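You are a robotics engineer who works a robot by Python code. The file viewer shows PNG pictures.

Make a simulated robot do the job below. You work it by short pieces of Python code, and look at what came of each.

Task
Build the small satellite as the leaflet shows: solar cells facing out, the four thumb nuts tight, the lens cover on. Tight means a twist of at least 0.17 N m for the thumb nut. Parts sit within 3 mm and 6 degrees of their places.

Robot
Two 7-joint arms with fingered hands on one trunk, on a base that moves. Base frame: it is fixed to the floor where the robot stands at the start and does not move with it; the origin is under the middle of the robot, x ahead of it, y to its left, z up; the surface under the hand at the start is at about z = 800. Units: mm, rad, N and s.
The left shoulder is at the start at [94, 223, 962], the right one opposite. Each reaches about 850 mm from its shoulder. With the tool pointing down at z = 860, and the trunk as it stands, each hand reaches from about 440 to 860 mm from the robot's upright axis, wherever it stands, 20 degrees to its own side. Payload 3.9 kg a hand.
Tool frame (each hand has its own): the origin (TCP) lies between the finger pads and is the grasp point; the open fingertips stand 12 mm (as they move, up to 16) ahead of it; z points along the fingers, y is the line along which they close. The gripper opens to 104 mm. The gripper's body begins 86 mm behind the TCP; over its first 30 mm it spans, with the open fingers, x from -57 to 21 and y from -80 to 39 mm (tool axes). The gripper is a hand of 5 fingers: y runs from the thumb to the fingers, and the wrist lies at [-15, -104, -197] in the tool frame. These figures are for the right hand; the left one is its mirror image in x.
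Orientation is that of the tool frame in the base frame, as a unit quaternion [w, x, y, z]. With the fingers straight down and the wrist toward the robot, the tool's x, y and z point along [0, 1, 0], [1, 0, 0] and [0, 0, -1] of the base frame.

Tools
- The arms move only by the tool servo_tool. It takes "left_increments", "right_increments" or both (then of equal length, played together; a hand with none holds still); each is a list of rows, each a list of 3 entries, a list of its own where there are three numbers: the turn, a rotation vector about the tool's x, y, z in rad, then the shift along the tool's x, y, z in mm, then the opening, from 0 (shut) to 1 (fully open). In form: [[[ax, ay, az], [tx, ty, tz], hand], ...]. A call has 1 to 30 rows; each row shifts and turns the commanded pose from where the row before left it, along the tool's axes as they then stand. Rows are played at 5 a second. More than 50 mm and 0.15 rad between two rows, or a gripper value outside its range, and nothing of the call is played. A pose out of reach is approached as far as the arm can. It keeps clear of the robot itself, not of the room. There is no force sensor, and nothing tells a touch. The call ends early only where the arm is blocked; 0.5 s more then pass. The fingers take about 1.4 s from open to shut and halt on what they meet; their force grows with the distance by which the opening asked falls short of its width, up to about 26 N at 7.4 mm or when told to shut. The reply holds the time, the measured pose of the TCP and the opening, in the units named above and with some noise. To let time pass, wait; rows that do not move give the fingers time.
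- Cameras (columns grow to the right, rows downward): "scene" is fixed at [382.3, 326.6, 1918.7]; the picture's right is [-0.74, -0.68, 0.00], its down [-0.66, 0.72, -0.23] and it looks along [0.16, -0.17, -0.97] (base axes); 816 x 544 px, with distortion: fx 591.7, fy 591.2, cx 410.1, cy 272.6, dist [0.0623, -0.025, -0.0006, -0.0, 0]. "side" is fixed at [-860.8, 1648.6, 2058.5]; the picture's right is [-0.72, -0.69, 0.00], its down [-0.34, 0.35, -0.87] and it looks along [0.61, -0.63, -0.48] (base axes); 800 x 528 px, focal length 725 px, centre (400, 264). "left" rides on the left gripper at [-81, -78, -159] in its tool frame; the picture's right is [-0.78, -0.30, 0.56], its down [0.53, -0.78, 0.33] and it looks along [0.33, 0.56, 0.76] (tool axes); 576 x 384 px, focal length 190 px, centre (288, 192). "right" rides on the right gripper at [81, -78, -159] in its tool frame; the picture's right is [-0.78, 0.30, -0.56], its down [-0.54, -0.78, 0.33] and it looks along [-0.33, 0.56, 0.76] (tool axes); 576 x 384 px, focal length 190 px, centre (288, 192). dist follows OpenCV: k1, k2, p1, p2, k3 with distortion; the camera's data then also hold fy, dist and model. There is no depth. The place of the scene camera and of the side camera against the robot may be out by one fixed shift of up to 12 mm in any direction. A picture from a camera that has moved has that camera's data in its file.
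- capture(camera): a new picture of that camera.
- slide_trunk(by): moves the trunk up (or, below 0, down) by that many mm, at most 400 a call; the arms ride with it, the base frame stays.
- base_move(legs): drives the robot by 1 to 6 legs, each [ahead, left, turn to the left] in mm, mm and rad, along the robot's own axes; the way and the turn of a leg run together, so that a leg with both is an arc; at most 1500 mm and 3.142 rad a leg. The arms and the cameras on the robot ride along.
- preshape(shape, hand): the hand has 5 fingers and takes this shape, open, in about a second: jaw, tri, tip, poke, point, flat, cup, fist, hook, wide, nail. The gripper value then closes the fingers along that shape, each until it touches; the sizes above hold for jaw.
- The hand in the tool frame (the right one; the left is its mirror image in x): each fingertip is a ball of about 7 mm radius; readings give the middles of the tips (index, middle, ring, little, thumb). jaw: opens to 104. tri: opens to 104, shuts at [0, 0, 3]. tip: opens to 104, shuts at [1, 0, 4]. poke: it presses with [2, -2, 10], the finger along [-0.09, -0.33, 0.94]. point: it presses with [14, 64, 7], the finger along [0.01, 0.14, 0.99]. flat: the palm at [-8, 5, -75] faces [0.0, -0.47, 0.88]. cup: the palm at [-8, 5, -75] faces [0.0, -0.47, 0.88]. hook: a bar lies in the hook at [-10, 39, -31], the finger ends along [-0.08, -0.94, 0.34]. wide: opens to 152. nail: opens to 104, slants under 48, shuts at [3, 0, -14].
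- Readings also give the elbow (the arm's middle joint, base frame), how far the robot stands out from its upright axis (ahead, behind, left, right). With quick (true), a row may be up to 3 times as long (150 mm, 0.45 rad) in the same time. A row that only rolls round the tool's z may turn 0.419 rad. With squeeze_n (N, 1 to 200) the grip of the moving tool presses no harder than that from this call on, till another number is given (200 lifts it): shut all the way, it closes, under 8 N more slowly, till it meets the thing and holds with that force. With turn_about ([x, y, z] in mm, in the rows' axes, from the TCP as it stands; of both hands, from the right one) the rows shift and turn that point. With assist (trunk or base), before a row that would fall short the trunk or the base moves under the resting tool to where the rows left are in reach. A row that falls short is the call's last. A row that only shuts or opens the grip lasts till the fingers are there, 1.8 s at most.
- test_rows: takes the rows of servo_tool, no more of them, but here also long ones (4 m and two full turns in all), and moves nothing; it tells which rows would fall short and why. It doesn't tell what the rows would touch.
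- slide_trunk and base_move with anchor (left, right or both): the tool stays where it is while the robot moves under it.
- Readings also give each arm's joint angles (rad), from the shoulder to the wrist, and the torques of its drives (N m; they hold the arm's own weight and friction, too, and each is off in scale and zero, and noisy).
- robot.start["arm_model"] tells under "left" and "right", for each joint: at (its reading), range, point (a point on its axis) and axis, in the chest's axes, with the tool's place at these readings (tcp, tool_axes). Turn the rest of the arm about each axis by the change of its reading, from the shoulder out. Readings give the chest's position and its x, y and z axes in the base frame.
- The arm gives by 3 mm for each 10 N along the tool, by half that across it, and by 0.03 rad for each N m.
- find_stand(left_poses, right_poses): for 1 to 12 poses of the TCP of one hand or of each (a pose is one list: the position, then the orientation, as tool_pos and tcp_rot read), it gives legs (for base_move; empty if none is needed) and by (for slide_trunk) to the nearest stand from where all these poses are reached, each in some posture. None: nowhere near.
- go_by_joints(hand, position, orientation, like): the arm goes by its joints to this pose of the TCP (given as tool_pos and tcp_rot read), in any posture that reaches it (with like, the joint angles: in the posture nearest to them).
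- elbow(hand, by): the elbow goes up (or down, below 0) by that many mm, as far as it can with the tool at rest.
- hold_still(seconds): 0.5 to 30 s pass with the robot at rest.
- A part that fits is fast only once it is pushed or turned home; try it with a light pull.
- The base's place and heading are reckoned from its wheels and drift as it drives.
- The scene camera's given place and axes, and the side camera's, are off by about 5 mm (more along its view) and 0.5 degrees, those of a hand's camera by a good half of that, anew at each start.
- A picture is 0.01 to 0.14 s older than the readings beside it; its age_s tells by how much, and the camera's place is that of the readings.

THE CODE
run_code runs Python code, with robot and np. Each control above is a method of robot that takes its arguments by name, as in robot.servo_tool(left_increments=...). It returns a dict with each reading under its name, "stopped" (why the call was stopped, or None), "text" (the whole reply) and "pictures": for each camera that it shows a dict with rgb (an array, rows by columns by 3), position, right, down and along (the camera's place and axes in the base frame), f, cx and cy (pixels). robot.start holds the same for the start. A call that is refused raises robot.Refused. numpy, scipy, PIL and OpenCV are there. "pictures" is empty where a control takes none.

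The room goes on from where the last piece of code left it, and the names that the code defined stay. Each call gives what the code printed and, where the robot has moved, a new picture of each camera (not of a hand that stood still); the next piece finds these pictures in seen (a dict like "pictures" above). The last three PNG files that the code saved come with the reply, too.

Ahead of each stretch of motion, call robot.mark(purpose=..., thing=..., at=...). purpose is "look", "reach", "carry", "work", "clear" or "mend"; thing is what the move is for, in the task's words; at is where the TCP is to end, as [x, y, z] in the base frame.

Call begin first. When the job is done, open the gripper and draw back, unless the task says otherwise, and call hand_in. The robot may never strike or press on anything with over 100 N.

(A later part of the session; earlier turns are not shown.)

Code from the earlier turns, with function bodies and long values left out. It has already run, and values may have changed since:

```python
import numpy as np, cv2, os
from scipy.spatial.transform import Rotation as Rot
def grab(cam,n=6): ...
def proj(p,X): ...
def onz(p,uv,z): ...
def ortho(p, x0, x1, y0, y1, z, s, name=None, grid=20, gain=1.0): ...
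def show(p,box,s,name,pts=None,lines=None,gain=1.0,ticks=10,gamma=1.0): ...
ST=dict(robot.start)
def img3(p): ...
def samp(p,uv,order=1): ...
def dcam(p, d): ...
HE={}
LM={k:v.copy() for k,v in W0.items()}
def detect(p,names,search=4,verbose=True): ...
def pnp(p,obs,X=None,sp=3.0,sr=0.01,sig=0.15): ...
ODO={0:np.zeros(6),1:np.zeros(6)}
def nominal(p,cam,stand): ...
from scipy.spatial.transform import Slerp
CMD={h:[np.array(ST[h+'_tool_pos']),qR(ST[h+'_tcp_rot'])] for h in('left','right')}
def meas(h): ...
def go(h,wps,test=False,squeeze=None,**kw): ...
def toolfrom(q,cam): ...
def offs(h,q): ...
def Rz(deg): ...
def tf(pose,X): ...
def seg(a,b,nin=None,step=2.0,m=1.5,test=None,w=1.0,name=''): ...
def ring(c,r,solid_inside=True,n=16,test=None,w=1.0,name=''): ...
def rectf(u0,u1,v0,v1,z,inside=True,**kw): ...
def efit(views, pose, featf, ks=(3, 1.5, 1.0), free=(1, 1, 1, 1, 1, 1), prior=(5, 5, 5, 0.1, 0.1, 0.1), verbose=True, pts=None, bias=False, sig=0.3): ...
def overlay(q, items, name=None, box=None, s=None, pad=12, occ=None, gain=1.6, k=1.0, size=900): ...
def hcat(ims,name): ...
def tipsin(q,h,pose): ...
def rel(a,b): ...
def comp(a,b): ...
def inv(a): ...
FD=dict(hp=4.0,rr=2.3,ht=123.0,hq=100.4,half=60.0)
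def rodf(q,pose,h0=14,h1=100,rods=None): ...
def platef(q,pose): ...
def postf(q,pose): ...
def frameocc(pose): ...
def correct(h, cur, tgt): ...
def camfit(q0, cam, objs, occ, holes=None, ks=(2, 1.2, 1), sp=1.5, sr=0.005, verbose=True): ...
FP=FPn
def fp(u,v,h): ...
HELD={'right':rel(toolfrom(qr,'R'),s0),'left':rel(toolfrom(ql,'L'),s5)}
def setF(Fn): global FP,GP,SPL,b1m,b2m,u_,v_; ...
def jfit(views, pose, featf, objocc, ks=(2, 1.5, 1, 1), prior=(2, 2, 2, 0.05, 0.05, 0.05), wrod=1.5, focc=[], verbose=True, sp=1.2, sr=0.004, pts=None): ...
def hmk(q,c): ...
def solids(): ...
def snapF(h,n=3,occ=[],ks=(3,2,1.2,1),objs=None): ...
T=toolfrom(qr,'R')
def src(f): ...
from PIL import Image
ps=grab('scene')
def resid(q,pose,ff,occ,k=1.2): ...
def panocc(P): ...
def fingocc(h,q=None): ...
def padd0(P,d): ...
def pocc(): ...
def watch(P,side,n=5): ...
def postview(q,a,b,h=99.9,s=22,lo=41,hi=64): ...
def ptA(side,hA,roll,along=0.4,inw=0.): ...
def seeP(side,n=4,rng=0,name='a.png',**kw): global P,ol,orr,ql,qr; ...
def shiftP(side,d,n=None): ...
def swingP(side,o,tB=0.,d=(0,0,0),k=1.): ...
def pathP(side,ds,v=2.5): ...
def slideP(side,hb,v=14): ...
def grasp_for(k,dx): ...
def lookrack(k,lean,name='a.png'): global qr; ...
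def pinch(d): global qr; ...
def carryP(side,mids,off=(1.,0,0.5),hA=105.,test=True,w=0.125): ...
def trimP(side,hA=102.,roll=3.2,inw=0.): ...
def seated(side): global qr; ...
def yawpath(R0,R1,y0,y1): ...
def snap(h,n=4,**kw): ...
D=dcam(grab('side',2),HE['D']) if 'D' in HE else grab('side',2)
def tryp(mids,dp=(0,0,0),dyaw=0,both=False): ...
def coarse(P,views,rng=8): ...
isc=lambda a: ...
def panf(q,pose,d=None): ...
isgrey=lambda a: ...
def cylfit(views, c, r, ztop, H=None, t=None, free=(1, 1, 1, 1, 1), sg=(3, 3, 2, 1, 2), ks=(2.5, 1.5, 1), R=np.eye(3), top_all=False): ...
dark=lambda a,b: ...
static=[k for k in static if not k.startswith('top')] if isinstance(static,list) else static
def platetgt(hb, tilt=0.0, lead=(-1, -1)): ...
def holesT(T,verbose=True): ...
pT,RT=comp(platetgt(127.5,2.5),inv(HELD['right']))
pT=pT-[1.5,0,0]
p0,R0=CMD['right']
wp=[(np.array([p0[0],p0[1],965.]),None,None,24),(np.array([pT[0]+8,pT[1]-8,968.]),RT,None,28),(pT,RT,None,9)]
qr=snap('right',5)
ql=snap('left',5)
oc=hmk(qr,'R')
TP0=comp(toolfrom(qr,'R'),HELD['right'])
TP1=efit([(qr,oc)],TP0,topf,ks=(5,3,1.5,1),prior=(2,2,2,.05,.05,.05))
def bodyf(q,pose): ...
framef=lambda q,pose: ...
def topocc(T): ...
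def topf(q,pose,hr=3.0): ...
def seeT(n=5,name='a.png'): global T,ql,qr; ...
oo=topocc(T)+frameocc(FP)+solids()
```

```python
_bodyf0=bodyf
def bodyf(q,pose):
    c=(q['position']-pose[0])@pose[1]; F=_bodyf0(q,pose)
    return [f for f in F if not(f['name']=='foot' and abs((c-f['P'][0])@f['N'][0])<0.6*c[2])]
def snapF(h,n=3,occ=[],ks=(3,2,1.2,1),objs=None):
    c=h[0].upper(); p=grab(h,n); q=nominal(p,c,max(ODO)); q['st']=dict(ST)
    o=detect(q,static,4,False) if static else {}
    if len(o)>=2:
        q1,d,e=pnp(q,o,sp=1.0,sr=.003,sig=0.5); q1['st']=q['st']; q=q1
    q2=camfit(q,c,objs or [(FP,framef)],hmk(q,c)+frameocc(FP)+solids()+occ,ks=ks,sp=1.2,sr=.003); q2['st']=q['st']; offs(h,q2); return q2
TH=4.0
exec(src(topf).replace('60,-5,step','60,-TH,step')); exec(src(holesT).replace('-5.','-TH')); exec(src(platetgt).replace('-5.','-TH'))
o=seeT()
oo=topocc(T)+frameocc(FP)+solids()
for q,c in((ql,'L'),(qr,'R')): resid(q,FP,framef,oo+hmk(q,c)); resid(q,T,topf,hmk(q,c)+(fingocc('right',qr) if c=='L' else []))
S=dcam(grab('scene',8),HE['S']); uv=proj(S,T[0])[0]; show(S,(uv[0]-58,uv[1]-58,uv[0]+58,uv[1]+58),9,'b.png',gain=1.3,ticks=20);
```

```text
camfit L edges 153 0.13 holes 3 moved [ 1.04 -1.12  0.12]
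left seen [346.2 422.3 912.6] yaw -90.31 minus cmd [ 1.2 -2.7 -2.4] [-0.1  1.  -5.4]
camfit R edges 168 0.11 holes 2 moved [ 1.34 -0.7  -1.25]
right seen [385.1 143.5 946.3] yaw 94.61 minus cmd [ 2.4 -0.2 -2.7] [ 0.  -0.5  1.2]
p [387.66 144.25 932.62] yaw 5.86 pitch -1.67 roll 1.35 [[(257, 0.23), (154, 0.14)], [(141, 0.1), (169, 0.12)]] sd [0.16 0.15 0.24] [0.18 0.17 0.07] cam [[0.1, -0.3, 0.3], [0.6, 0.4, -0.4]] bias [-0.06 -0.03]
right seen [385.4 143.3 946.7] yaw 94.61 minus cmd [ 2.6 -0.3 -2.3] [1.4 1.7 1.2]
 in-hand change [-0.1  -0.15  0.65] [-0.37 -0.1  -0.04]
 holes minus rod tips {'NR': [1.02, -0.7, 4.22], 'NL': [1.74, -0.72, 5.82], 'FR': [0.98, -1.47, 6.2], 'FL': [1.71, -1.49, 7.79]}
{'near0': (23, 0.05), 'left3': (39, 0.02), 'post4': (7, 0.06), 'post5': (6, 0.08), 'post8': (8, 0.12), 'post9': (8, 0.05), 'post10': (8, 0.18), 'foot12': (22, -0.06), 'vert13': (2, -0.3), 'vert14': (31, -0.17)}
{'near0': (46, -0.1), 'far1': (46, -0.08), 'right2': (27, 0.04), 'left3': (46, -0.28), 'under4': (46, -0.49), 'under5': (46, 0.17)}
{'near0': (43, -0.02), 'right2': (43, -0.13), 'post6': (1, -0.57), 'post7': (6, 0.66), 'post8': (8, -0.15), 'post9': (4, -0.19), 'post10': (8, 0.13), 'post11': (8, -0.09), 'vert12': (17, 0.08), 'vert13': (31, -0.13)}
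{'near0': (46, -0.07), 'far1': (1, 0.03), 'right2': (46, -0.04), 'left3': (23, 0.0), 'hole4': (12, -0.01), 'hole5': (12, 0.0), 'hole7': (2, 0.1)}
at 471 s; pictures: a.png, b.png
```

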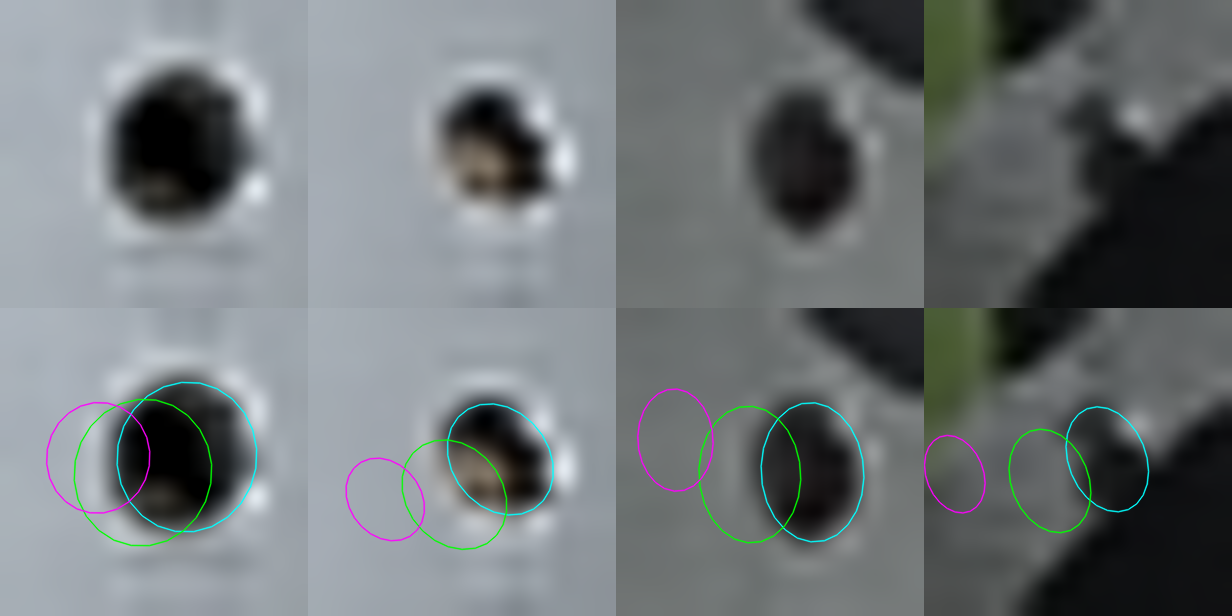

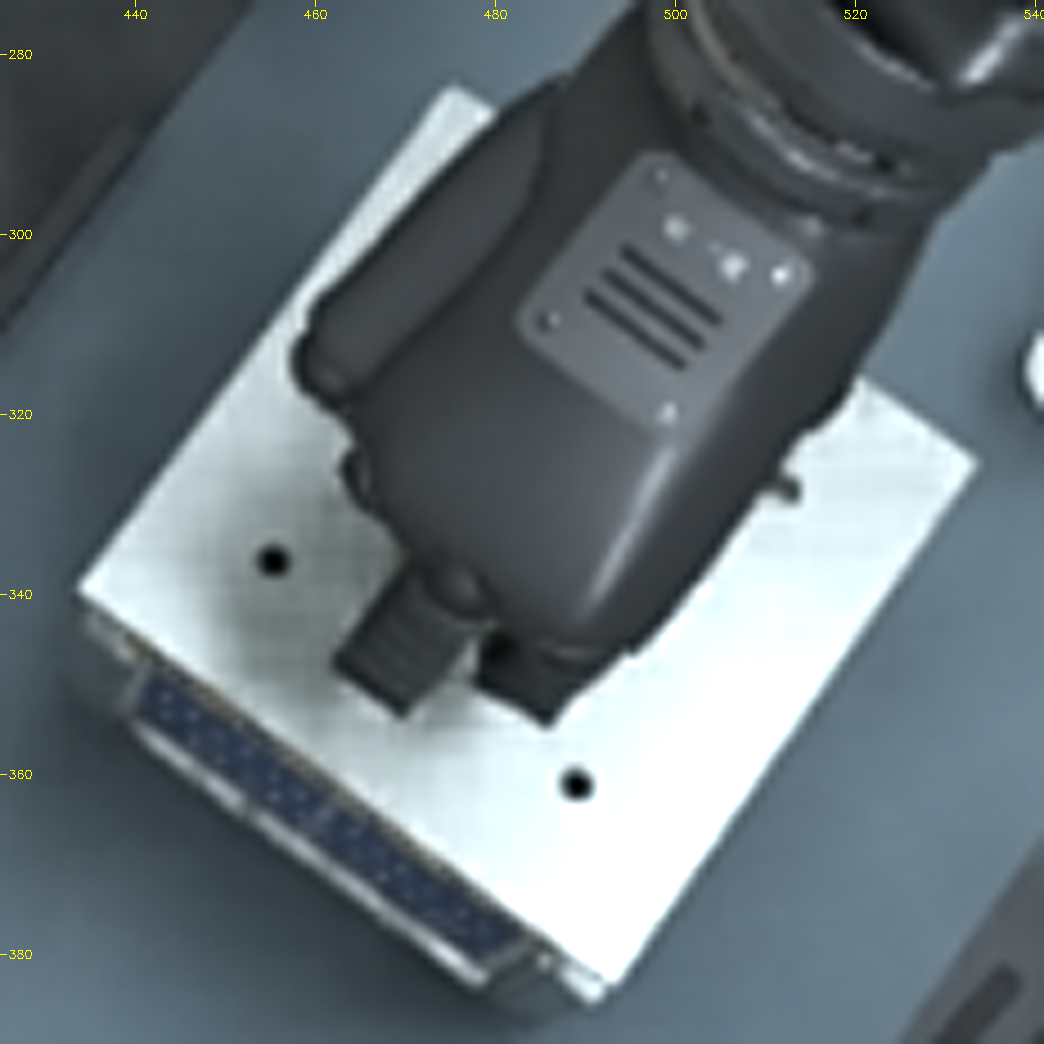

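```python
def darkc(q,uv,r=3.2):
    I=img3(q).mean(2); x0,y0=int(uv[0])-5,int(uv[1])-5; Y,X=np.mgrid[y0:y0+11,x0:x0+11]; X=X+.5;Y=Y+.5; Z=I[y0:y0+11,x0:x0+11]; c=np.array(uv,float)
    for i in range(5):
        d=np.hypot(X-c[0],Y-c[1]); m=(d>r)&(d<r+1.6); A=np.c_[np.ones(m.sum()),X[m]-c[0],Y[m]-c[1]]; k=np.linalg.lstsq(A,Z[m],rcond=None)[0]
        w=np.clip(1-Z/(k[0]+k[1]*(X-c[0])+k[2]*(Y-c[1])),-1,1)*(d<=r); c=np.array([(w*X).sum(),(w*Y).sum()])/w.sum()
    return c
def scene_holes(T,S):
    for nm,(a,b) in dict(NL=(-34,34),FL=(34,34)).items():
        X=tf(T,np.array([[a,b,-0.5]])); uv=darkc(S,proj(S,X)[0]); Xs=np.array(onz(S,uv,X[0,2])).ravel(); print(nm,'scene minus fit',((Xs-X[0])@FP[1]).round(2))
scene_holes(T,S)
for k in('nut1','nut2','nut3'):
    uv=darkc(S,proj(S,LM[k])[0],2.6); print(k,((np.array(onz(S,uv,LM[k][2])).ravel()-LM[k])@FP[1]).round(2))
S0_=dcam(ps,HE['S']); F0_=(np.array([386.04,145.52,799.81]),Rz(6.31))
for k in('top1','top2','top3','top4'):
    uv=darkc(S0_,proj(S0_,LM[k])[0]); print(k,((np.array(onz(S0_,uv,LM[k][2])).ravel()-LM[k])@FP[1]).round(2))
Fs=efit([(S0_,frameocc(F0_)+solids()[:12]+[('cap',np.array([375,110,900.]),np.array([400,0,1100.]),55)])],F0_,lambda q,p:postf(q,p)+platef(q,p),ks=(1.5,1,1),free=(1,1,0,0,0,1))
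Fs=efit([(S,frameocc(FP)+solids()+topocc(T))],FP,framef,ks=(1.5,1,1),free=(1,1,0,0,0,1),prior=(1,1,1,.01,.01,.01))
Ts=efit([(S,[('cap',np.array([386,150,950.]),np.array([400,30,1140.]),50),('cap',np.array([410,150,990.]),np.array([420,60,1100.]),40)])],T,lambda q,p:rectf(-60,60,-60,60,0,step=2.5,m=3,test=lambda a,b:a.sum()>b.sum()*1.3),ks=(1.5,1,1),free=(1,1,0,0,0,1),bias=True); holesT(Ts);
```

```text
NL scene minus fit [-0.23  0.18  0.  ]
FL scene minus fit [-0.28  0.43  0.  ]
nut1 [-0.06  0.03 -0.  ]
nut2 [0.03 0.03 0.  ]
nut3 [ 1.13 11.3  -0.  ]
top1 [-0.   -0.09  0.  ]
top2 [-0.05 -0.09  0.  ]
top3 [ 0.11 -0.18  0.  ]
top4 [ 0.16 -0.26  0.  ]
p [385.95 145.24 799.81] yaw 6.18 pitch 0.00 roll 0.00 n,med [(151, 0.11)] sd [0.07 0.07 0.  ] [0.   0.   0.08] 
p [386.08 145.25 799.81] yaw 6.21 pitch 0.00 roll 0.00 n,med [(96, 0.1)] sd [0.21 0.09 0.  ] [0.   0.   0.13] 
p [387.43 144.41 932.62] yaw 5.95 pitch -1.67 roll 1.35 n,med [(110, 0.04)] sd [0.08 0.1  0.  ] [0.   0.   0.09] ('bias', array([0.]))
 holes minus rod tips {'NR': [0.86, -0.57, 4.22], 'NL': [1.48, -0.59, 5.82], 'FR': [0.83, -1.23, 6.2], 'FL': [1.44, -1.25, 7.79]}
at 471 s; pictures: none, as the robot has not moved
```

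```python
setF((np.array([386.12,145.33,FP[0][2]]),Rz(6.28)))
Tm=((T[0]+Ts[0])/2,T[1]); holesT(Tm)
p,R=correct('right',Tm,platetgt(FD['ht']+1.8,2.3)); go('right',[(p,R,None,2)],w=0.03)
def seeT2():
    global S,Ts,Tm
    o=seeT(); S=dcam(grab('scene',6),HE['S'])
    Ts=efit([(S,[('cap',np.array([386,150,950.]),np.array([400,30,1140.]),50),('cap',np.array([410,150,990.]),np.array([420,60,1100.]),40)])],T,lambda q,p:rectf(-60,60,-60,60,0,step=2.5,m=3,test=lambda a,b:a.sum()>b.sum()*1.3),ks=(1.5,1,1),free=(1,1,0,0,0,1),bias=True)
    Tm=((T[0]+Ts[0])/2,Slerp([0,1],Rot.from_matrix([T[1],Ts[1]]))(.5).as_matrix()); return holesT(Tm)
o=seeT2()
```

```text
holes minus rod tips {'NR': [1.22, -0.8, 4.22], 'NL': [1.67, -0.82, 5.82], 'FR': [1.19, -1.29, 6.2], 'FL': [1.64, -1.31, 7.79]}
t 472.2 right pos [382.8 143.1 945.6] yaw 94.7 err [ 1.6 -1.3 -1.1] rot [-3. -4. -4.] grip 16.2 q [ 1.87  0.59 -2.04  2.06  1.89 -0.53 -0.44]
camfit L edges 148 0.12 holes 3 moved [ 0.55 -0.93 -0.07]
left seen [345.8 422.3 912.5] yaw -90.29 minus cmd [ 0.8 -2.7 -2.5] [-0.3  1.1 -5. ]
camfit R edges 173 0.12 holes 2 moved [ 1.01 -1.01 -1.91]
right seen [384.1 143.7 944.3] yaw 94.93 minus cmd [ 2.9 -0.7 -2.4] [ 0.  -0.5 -0.2]
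p [386.42 144.45 930.81] yaw 6.21 pitch -1.72 roll 1.73 [[(253, 0.28), (148, 0.12)], [(144, 0.12), (175, 0.12)]] sd [0.15 0.14 0.23] [0.18 0.17 0.07] cam [[-0.0, -0.1, 0.3], [0.2, 0.3, -0.6]] bias [-0.05 -0.07]
right seen [384.1 143.5 944.8] yaw 94.93 minus cmd [ 2.9 -0.9 -1.9] [ 1.8  0.2 -0.3]
 in-hand change [ 0.01 -0.01  0.07] [ 0.09 -0.    0.04]
 holes minus rod tips {'NR': [0.33, -0.72, 2.15], 'NL': [0.35, -0.76, 4.21], 'FR': [0.3, -0.81, 4.19], 'FL': [0.32, -0.84, 6.25]}
p [386.31 144.26 930.81] yaw 6.32 pitch -1.72 roll 1.73 n,med [(110, 0.04)] sd [0.08 0.1  0.  ] [0.   0.   0.09] ('bias', array([0.01]))
 holes minus rod tips {'NR': [0.29, -0.85, 2.15], 'NL': [0.25, -0.88, 4.21], 'FR': [0.26, -0.87, 4.19], 'FL': [0.22, -0.9, 6.25]}
at 472 s; pictures: scene, side, a.png
```

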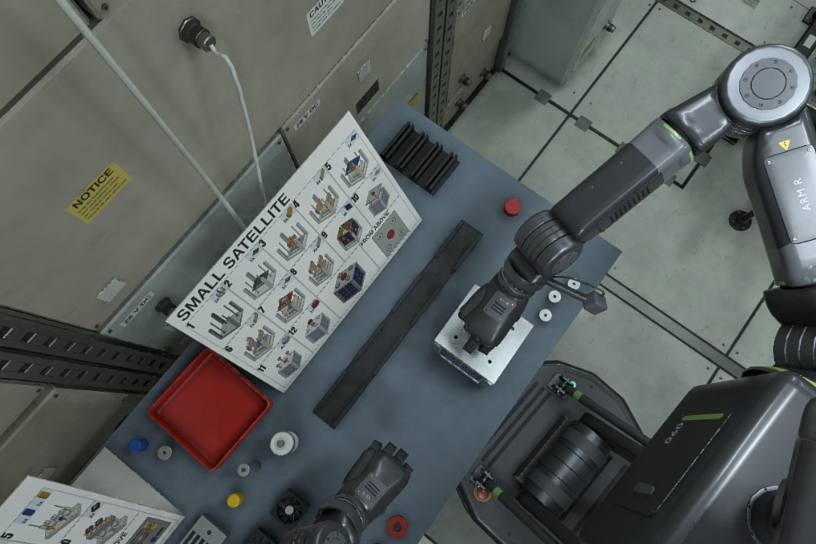

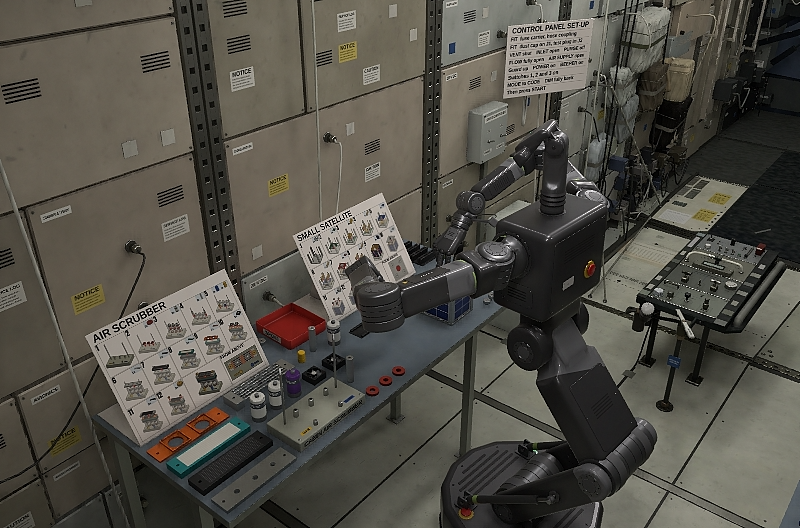

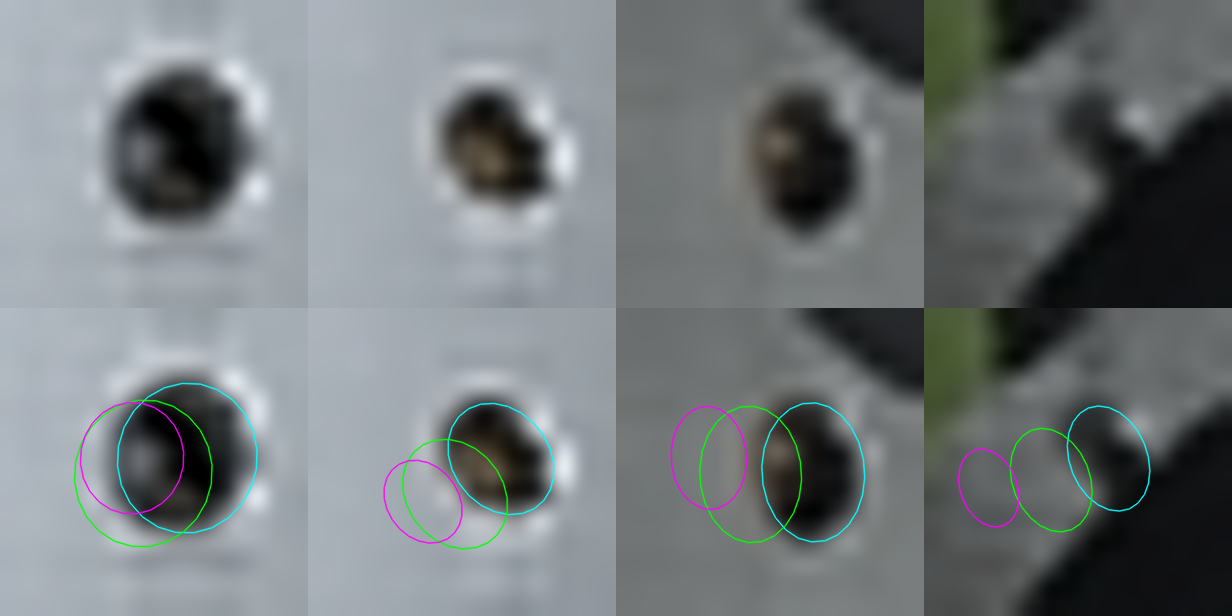

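```python
def pathF(h,ds,v=1.5):
    p0=CMD[h][0]; go(h,[(p0+FP[1]@np.array(d,float),None,None,v) for d in ds],blend=0.3)
pathF('right',[[-0.25,0.8,-0.3],[-0.25,0.8,-3.6]])
o=seeT2()
```

```text
t 473.7 right pos [383.1 145.1 940.6] yaw 94.7 err [ 2.2 -0.1 -2.5] rot [-3. -2. -4.] grip 16.2 q [ 1.87  0.59 -2.04  2.06  1.88 -0.52 -0.44]
camfit L edges 155 0.15 holes 3 moved [ 0.29 -1.34 -0.09]
left seen [345.7 422.  912.5] yaw -90.28 minus cmd [ 0.7 -3.  -2.5] [ 0.  -0.4 -4.9]
camfit R edges 171 0.12 holes 0 moved [ 0.61 -1.7   0.19]
right seen [384.3 144.4 941.7] yaw 94.79 minus cmd [ 3.4 -0.8 -1.4] [-3.3  0.1 -2.6]
p [386.7  145.37 927.35] yaw 6.40 pitch -1.51 roll 1.59 [[(252, 0.21), (155, 0.15)], [(141, 0.15), (172, 0.12)]] sd [0.14 0.15 0.24] [0.19 0.19 0.08] cam [[-0.2, 0.1, 0.2], [-0.2, 0.3, 0.2]] bias [-0.06 -0.08]
right seen [384.4 144.4 941.5] yaw 94.81 minus cmd [ 3.5 -0.8 -1.6] [-2.3  0.3 -2.4]
 in-hand change [ 0.03  0.05 -0.11] [0.1  0.18 0.3 ]
 holes minus rod tips {'NR': [0.8, 0.02, -1.1], 'NL': [0.6, -0.0, 0.78], 'FR': [0.77, 0.17, 0.69], 'FL': [0.58, 0.14, 2.58]}
p [386.66 145.32 927.35] yaw 6.46 pitch -1.51 roll 1.59 n,med [(111, 0.04)] sd [0.08 0.1  0.  ] [0.   0.   0.09] ('bias', array([-0.01]))
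 holes minus rod tips {'NR': [0.79, -0.01, -1.1], 'NL': [0.56, -0.04, 0.78], 'FR': [0.77, 0.17, 0.69], 'FL': [0.54, 0.14, 2.58]}
at 474 s; pictures: scene, right, side, a.png
```

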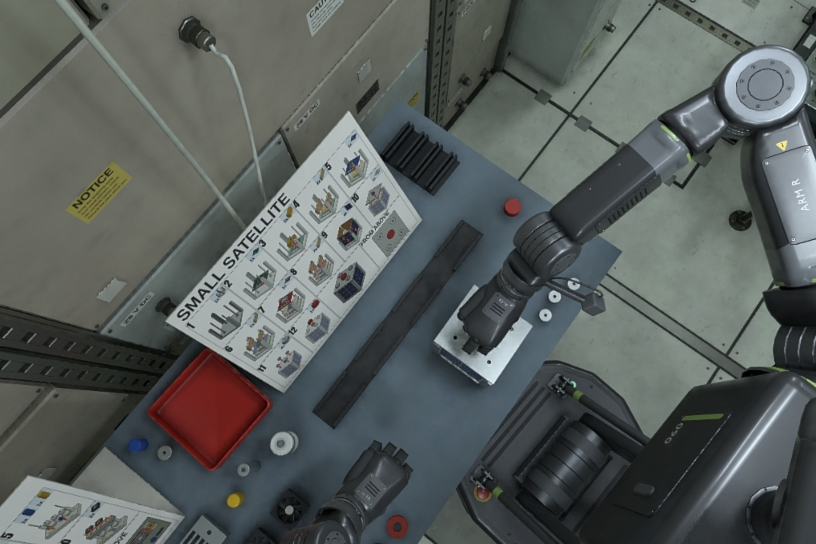

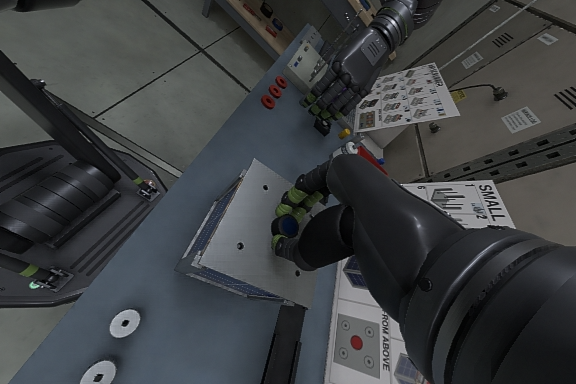

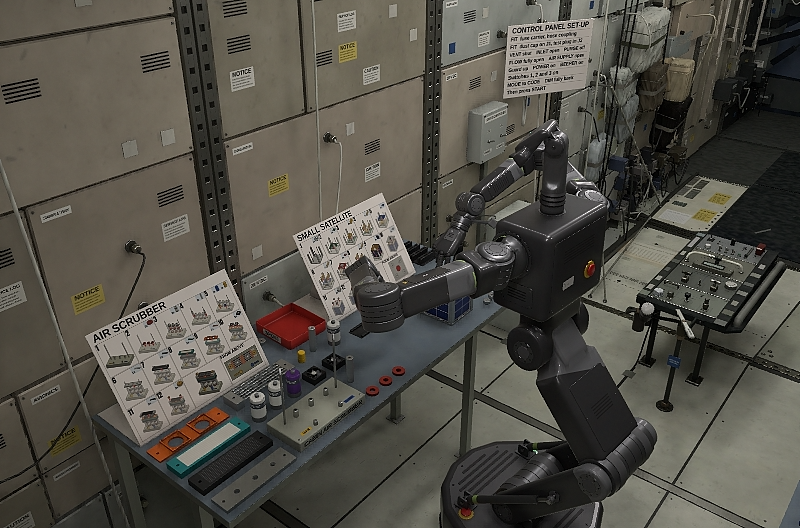

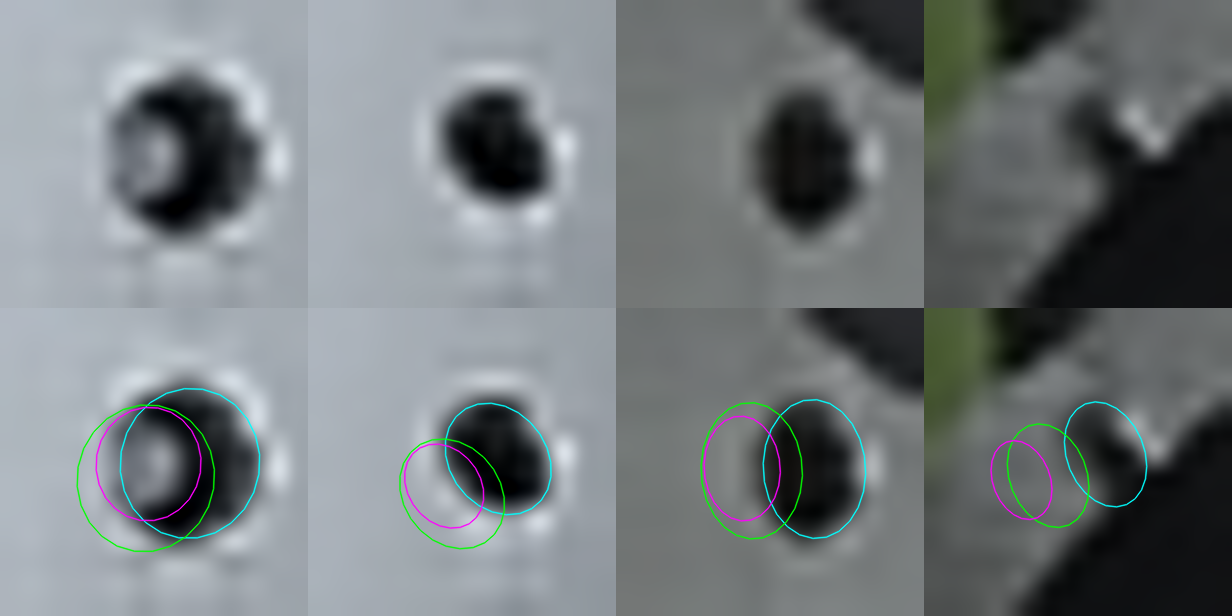

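```python
pathF('right',[[-0.7,0.,-0.2],[-0.7,0.,-5.5]])
o=seeT2()
```

```text
t 475.2 right pos [382.6 143.3 935.1] yaw 94.7 err [ 2.4 -1.8 -2.5] rot [-3. -4. -4.] grip 16.2 q [ 1.86  0.58 -2.06  2.05  1.87 -0.5  -0.44]
camfit L edges 171 0.16 holes 3 moved [ 0.64 -1.8  -0.07]
left seen [345.8 421.6 912.1] yaw -90.29 minus cmd [ 0.8 -3.4 -2.9] [-0.1  1.3 -5.1]
camfit R edges 163 0.1 holes 0 moved [ 2.51 -1.16  1.31]
right seen [383.2 144.3 936.3] yaw 94.79 minus cmd [ 3.  -0.8 -1.3] [-2.4 -0.6 -2.7]
p [385.64 145.04 922.48] yaw 6.59 pitch -1.53 roll 1.34 [[(254, 0.18), (170, 0.16)], [(139, 0.11), (164, 0.1)]] sd [0.13 0.15 0.25] [0.19 0.19 0.08] cam [[0.1, -0.1, 0.3], [0.2, 0.3, -0.0]] bias [-0.06 -0.05]
right seen [383.4 144.2 936.3] yaw 94.81 minus cmd [ 3.1 -0.9 -1.3] [-1.6  0.3 -2.3]
 in-hand change [-0.04 -0.17  0.29] [-0.28 -0.01  0.18]
 holes minus rod tips {'NR': [-0.19, -0.31, -5.84], 'NL': [-0.6, -0.33, -4.25], 'FR': [-0.22, 0.05, -4.02], 'FL': [-0.62, 0.03, -2.43]}
p [385.75 145.2  922.48] yaw 6.73 pitch -1.53 roll 1.34 n,med [(110, 0.04)] sd [0.08 0.1  0.  ] [0.   0.   0.09] ('bias', array([-0.]))
 holes minus rod tips {'NR': [-0.09, -0.28, -5.84], 'NL': [-0.58, -0.3, -4.25], 'FR': [-0.11, 0.17, -4.02], 'FL': [-0.6, 0.15, -2.43]}
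at 475 s; pictures: scene, right, side, a.png
```

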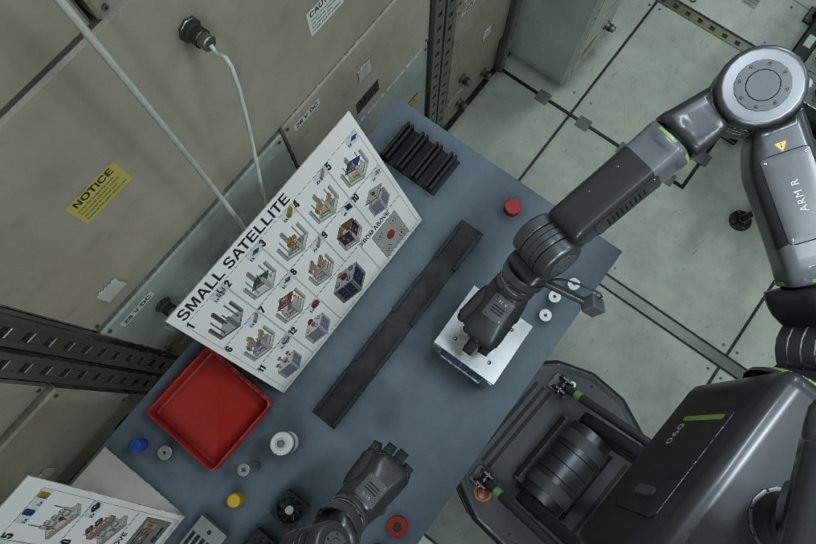

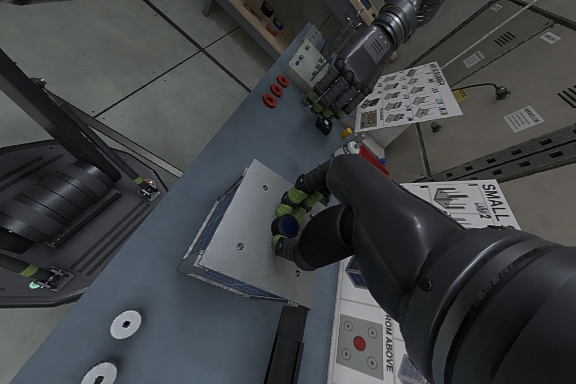

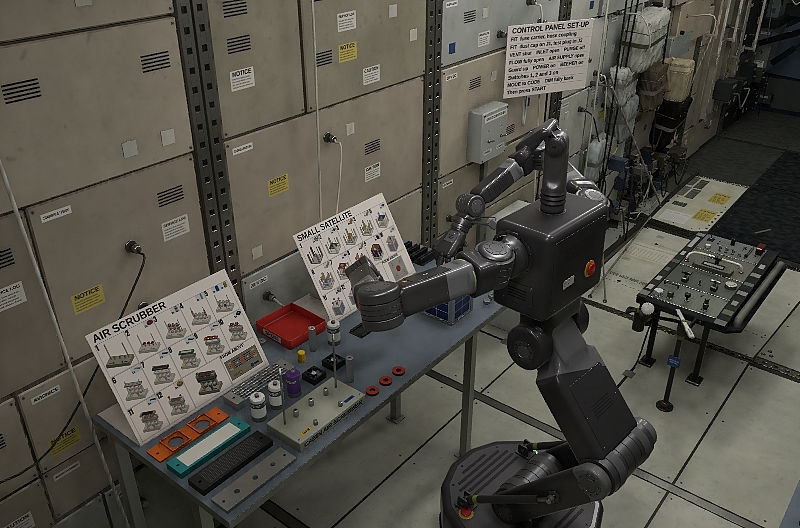

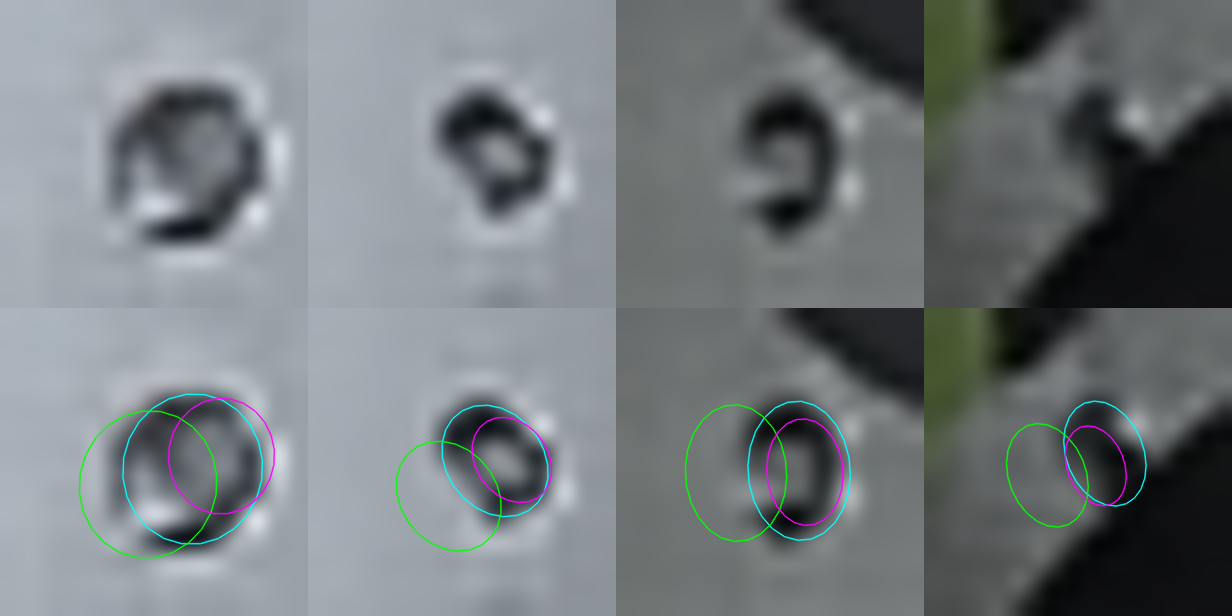

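```python
p1,R1=correct('right',Tm,platetgt(113.,0)); p2,R2=correct('right',Tm,platetgt(100.3,0))
robot.mark(purpose='carry',thing='top plate',at=[float(x) for x in p2])
go('right',[(p1,R1,None,3),(p2,R2,None,5)],blend=2,w=0.02)
o=seeT2(); print('top face height',T[0][2]-FP[0][2])
hcat([overlay(q,[(T,topf(q,T))],None,k=0,size=800,pad=40) for q in(ql,qr)],'b.png')
```

```text
t 476.6 right pos [383.4 144.5 919.8] yaw 94.7 err [ 2.4 -1.2  0.5] rot [ 4. -3.  3.] grip 16.3 q [ 1.82  0.56 -2.07  2.02  1.87 -0.51 -0.45]
camfit L edges 126 0.15 holes 3 moved [-0.05 -1.08  0.47]
left seen [345.3 422.5 913. ] yaw -90.22 minus cmd [ 0.3 -2.5 -2. ] [ 0.5  0.4 -3.9]
camfit R edges 135 0.08 holes 0 moved [ 0.99 -0.9  -0.44]
right seen [383.7 145.  919.8] yaw 94.55 minus cmd [ 2.7 -0.7  0.5] [-0.7 -4.   0.7]
p [385.77 145.5  906.13] yaw 6.65 pitch -0.14 roll 0.05 [[(254, 0.17), (126, 0.15)], [(136, 0.14), (145, 0.09)]] sd [0.19 0.19 0.29] [0.16 0.17 0.11] cam [[0.2, -0.0, -0.2], [0.6, 0.1, -0.7]] bias [-0.11 -0.1 ]
right seen [383.8 144.9 920.6] yaw 94.56 minus cmd [ 2.8 -0.8  1.3] [-0.1 -2.9  1. ]
 in-hand change [-0.01  0.14 -0.59] [-0.01  0.05  0.26]
 holes minus rod tips {'NR': [-0.1, -0.01, -20.6], 'NL': [-0.54, -0.01, -20.54], 'FR': [-0.1, 0.43, -20.44], 'FL': [-0.54, 0.43, -20.37]}
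p [386.36 145.56 906.13] yaw 6.89 pitch -0.14 roll 0.05 n,med [(111, 0.04)] sd [0.08 0.1  0.  ] [0.   0.   0.09] ('bias', array([-0.02]))
 holes minus rod tips {'NR': [0.27, -0.08, -20.6], 'NL': [-0.31, -0.08, -20.54], 'FR': [0.27, 0.5, -20.44], 'FL': [-0.32, 0.5, -20.37]}
top face height 106.31273106060667
at 477 s; pictures: scene, right, side, a.png, b.png
```

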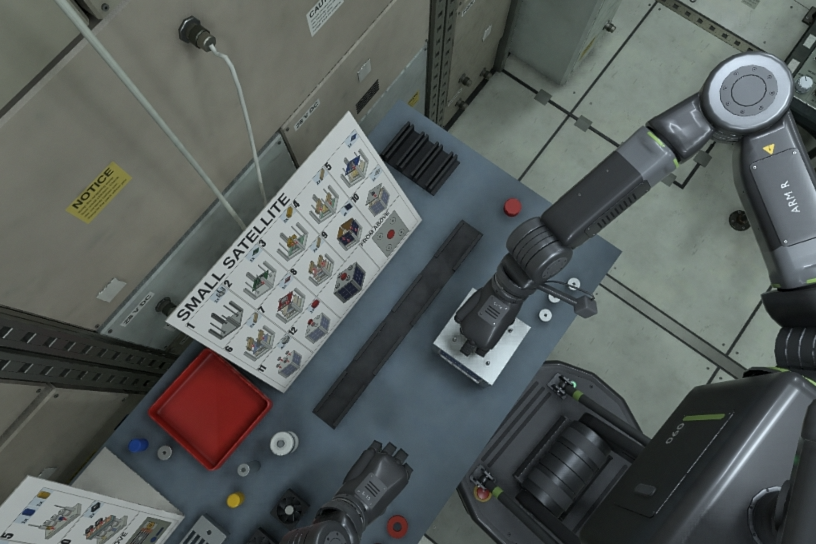

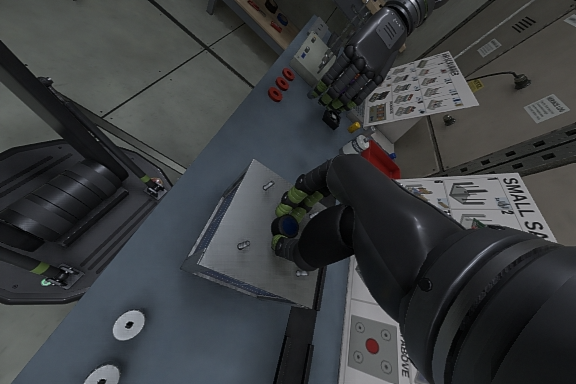

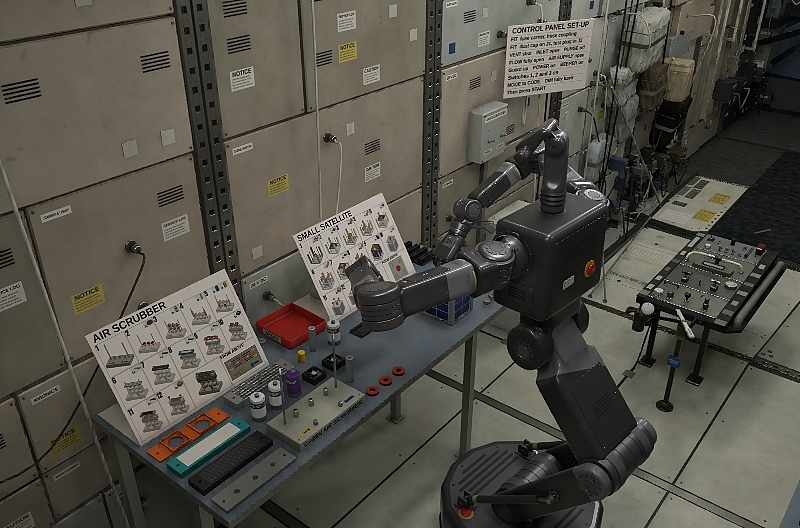

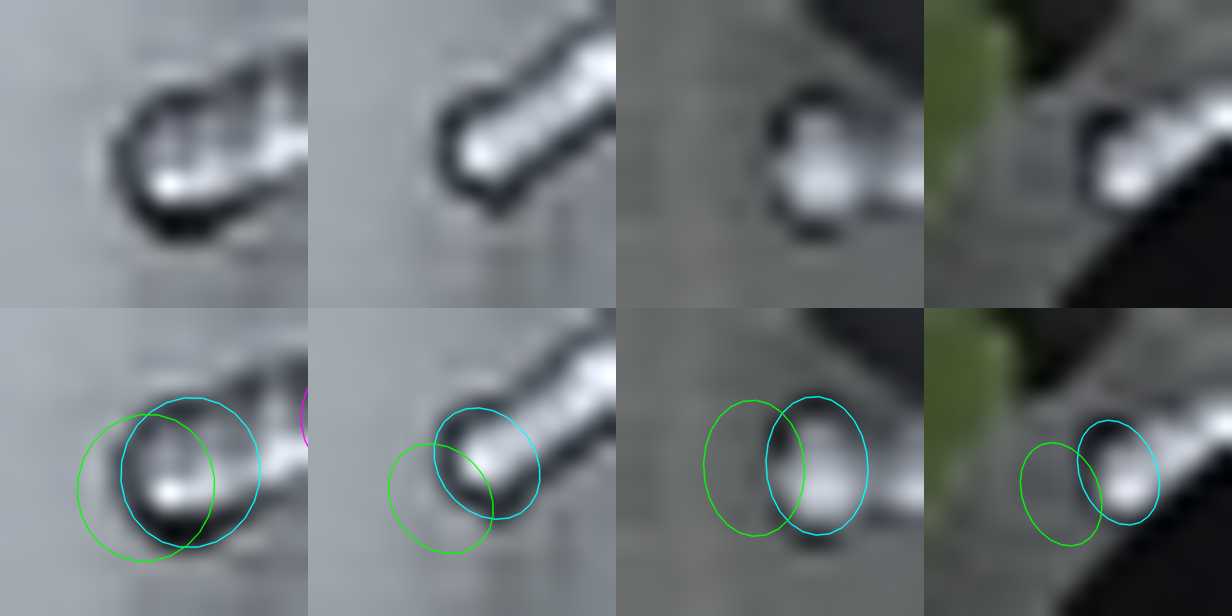

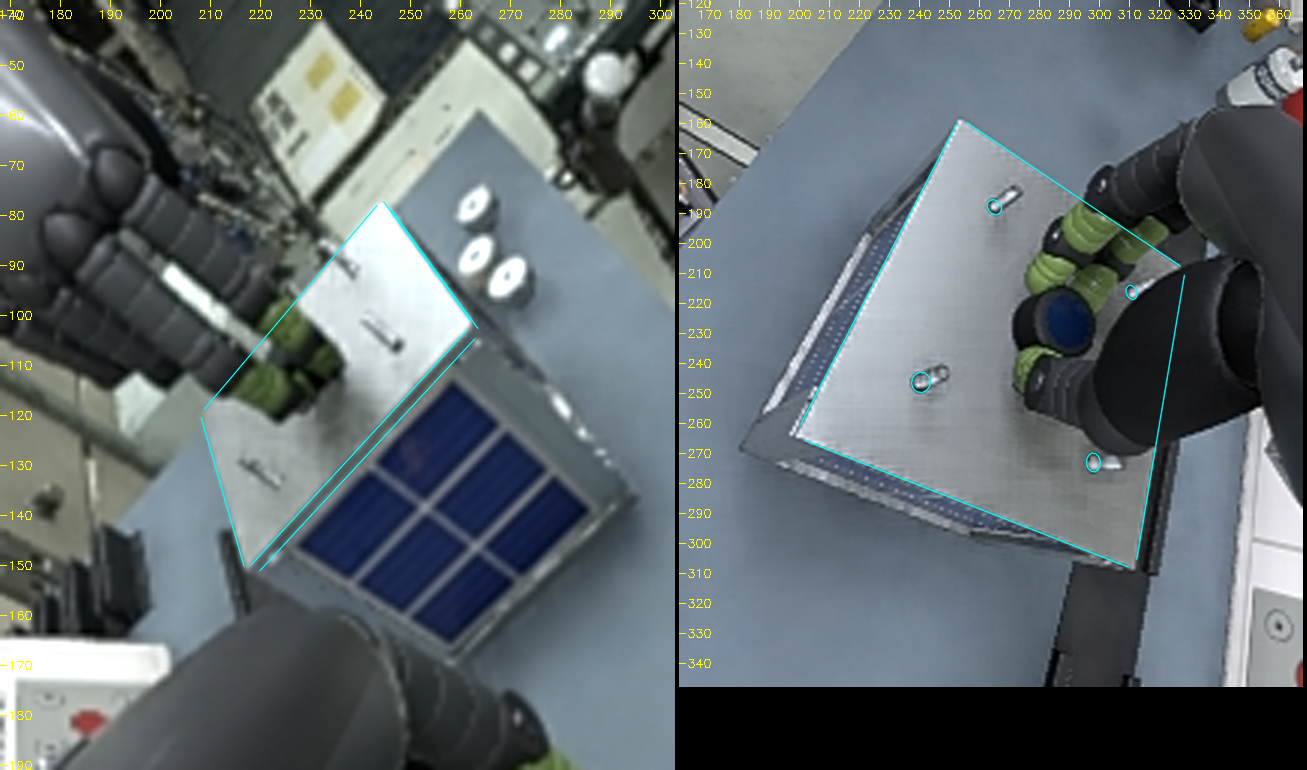

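```python
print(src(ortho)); print(LM['nut4'])
S=dcam(grab('scene',8),HE['S'])
def orth(q,c,half,z,s=5,gain=1.5):
    g=np.arange(-half,half,1/s); Yy,Xx=np.meshgrid(-g,-g); uv=proj(q,np.c_[c[0]+Xx.ravel(),c[1]+Yy.ravel(),np.full(Xx.size,z)]).reshape(*Xx.shape,2)
    I=np.clip(samp(q,uv,3)*gain,0,255).astype(np.uint8).copy()
    for k in range(-int(half)//20*20,int(half),20):
        j=int((half-k)*s); cv2.putText(I,str(int(c[1]+k)),(j-12,12),0,.4,(255,255,0),1); cv2.putText(I,str(int(c[0]+k)),(0,j+4),0,.4,(255,255,0),1)
    return I
Image.fromarray(orth(S,(640,640),130,813,4)).save('a.png')
D=dcam(grab('side',6),HE['D']); uv=proj(D,LM['nut4'])[0]; show(D,(uv[0]-60,uv[1]-45,uv[0]+100,uv[1]+75),6,'b.png',gain=1.6,ticks=20,pts=[uv]);
```

```text
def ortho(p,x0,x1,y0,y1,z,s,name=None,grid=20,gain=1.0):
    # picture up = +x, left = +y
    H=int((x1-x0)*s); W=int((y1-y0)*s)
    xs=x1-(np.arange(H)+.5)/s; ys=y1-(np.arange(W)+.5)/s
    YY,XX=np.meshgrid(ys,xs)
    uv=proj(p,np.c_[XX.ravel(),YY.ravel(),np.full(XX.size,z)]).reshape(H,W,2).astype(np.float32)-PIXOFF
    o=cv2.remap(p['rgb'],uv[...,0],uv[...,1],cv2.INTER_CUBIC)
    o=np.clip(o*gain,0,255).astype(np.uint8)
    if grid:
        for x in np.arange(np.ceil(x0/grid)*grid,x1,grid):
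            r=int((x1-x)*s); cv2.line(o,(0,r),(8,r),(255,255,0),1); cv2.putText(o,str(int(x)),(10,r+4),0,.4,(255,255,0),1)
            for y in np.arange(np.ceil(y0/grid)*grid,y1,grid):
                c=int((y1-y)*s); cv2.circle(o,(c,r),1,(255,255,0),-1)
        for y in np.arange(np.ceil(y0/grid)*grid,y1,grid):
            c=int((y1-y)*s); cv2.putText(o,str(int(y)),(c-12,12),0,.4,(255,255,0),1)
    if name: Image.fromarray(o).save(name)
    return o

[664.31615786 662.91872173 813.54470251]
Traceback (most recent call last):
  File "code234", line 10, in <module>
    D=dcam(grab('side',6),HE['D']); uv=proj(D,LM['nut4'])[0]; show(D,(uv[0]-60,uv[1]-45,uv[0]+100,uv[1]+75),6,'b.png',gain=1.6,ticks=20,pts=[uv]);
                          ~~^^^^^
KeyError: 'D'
at 477 s; pictures: a.png
```

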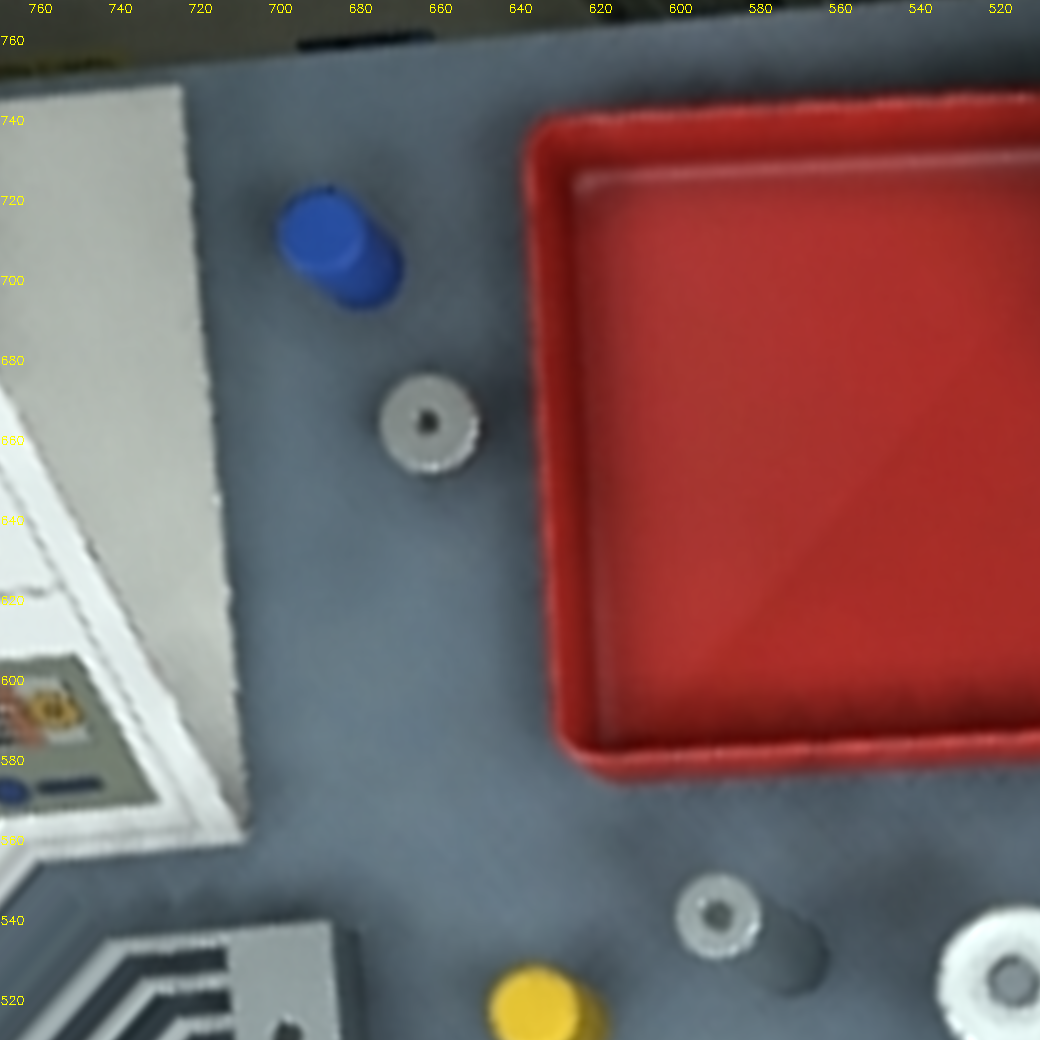

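```python
print(HE.keys()); D=grab('side',6)
uv=proj(D,LM['nut4'])[0]; show(D,(170,250,380,410),6,'b.png',gain=1.6,ticks=20,pts=[uv])
qr8=snapF('right',8,topocc(T)); show(qr8,(300,40,500,200),6,'a.png',gain=1.5,ticks=20,pts=[proj(qr8,LM['nut4'])[0]]);
```

```text
dict_keys(['S', 'R', 'L'])
camfit R edges 143 0.08 holes 0 moved [ 1.06 -0.65 -0.2 ]
right seen [383.8 145.1 920. ] yaw 94.55 minus cmd [ 2.8 -0.6  0.6] [-1.8 -3.7  0.8]
at 477 s; pictures: b.png, a.png
```

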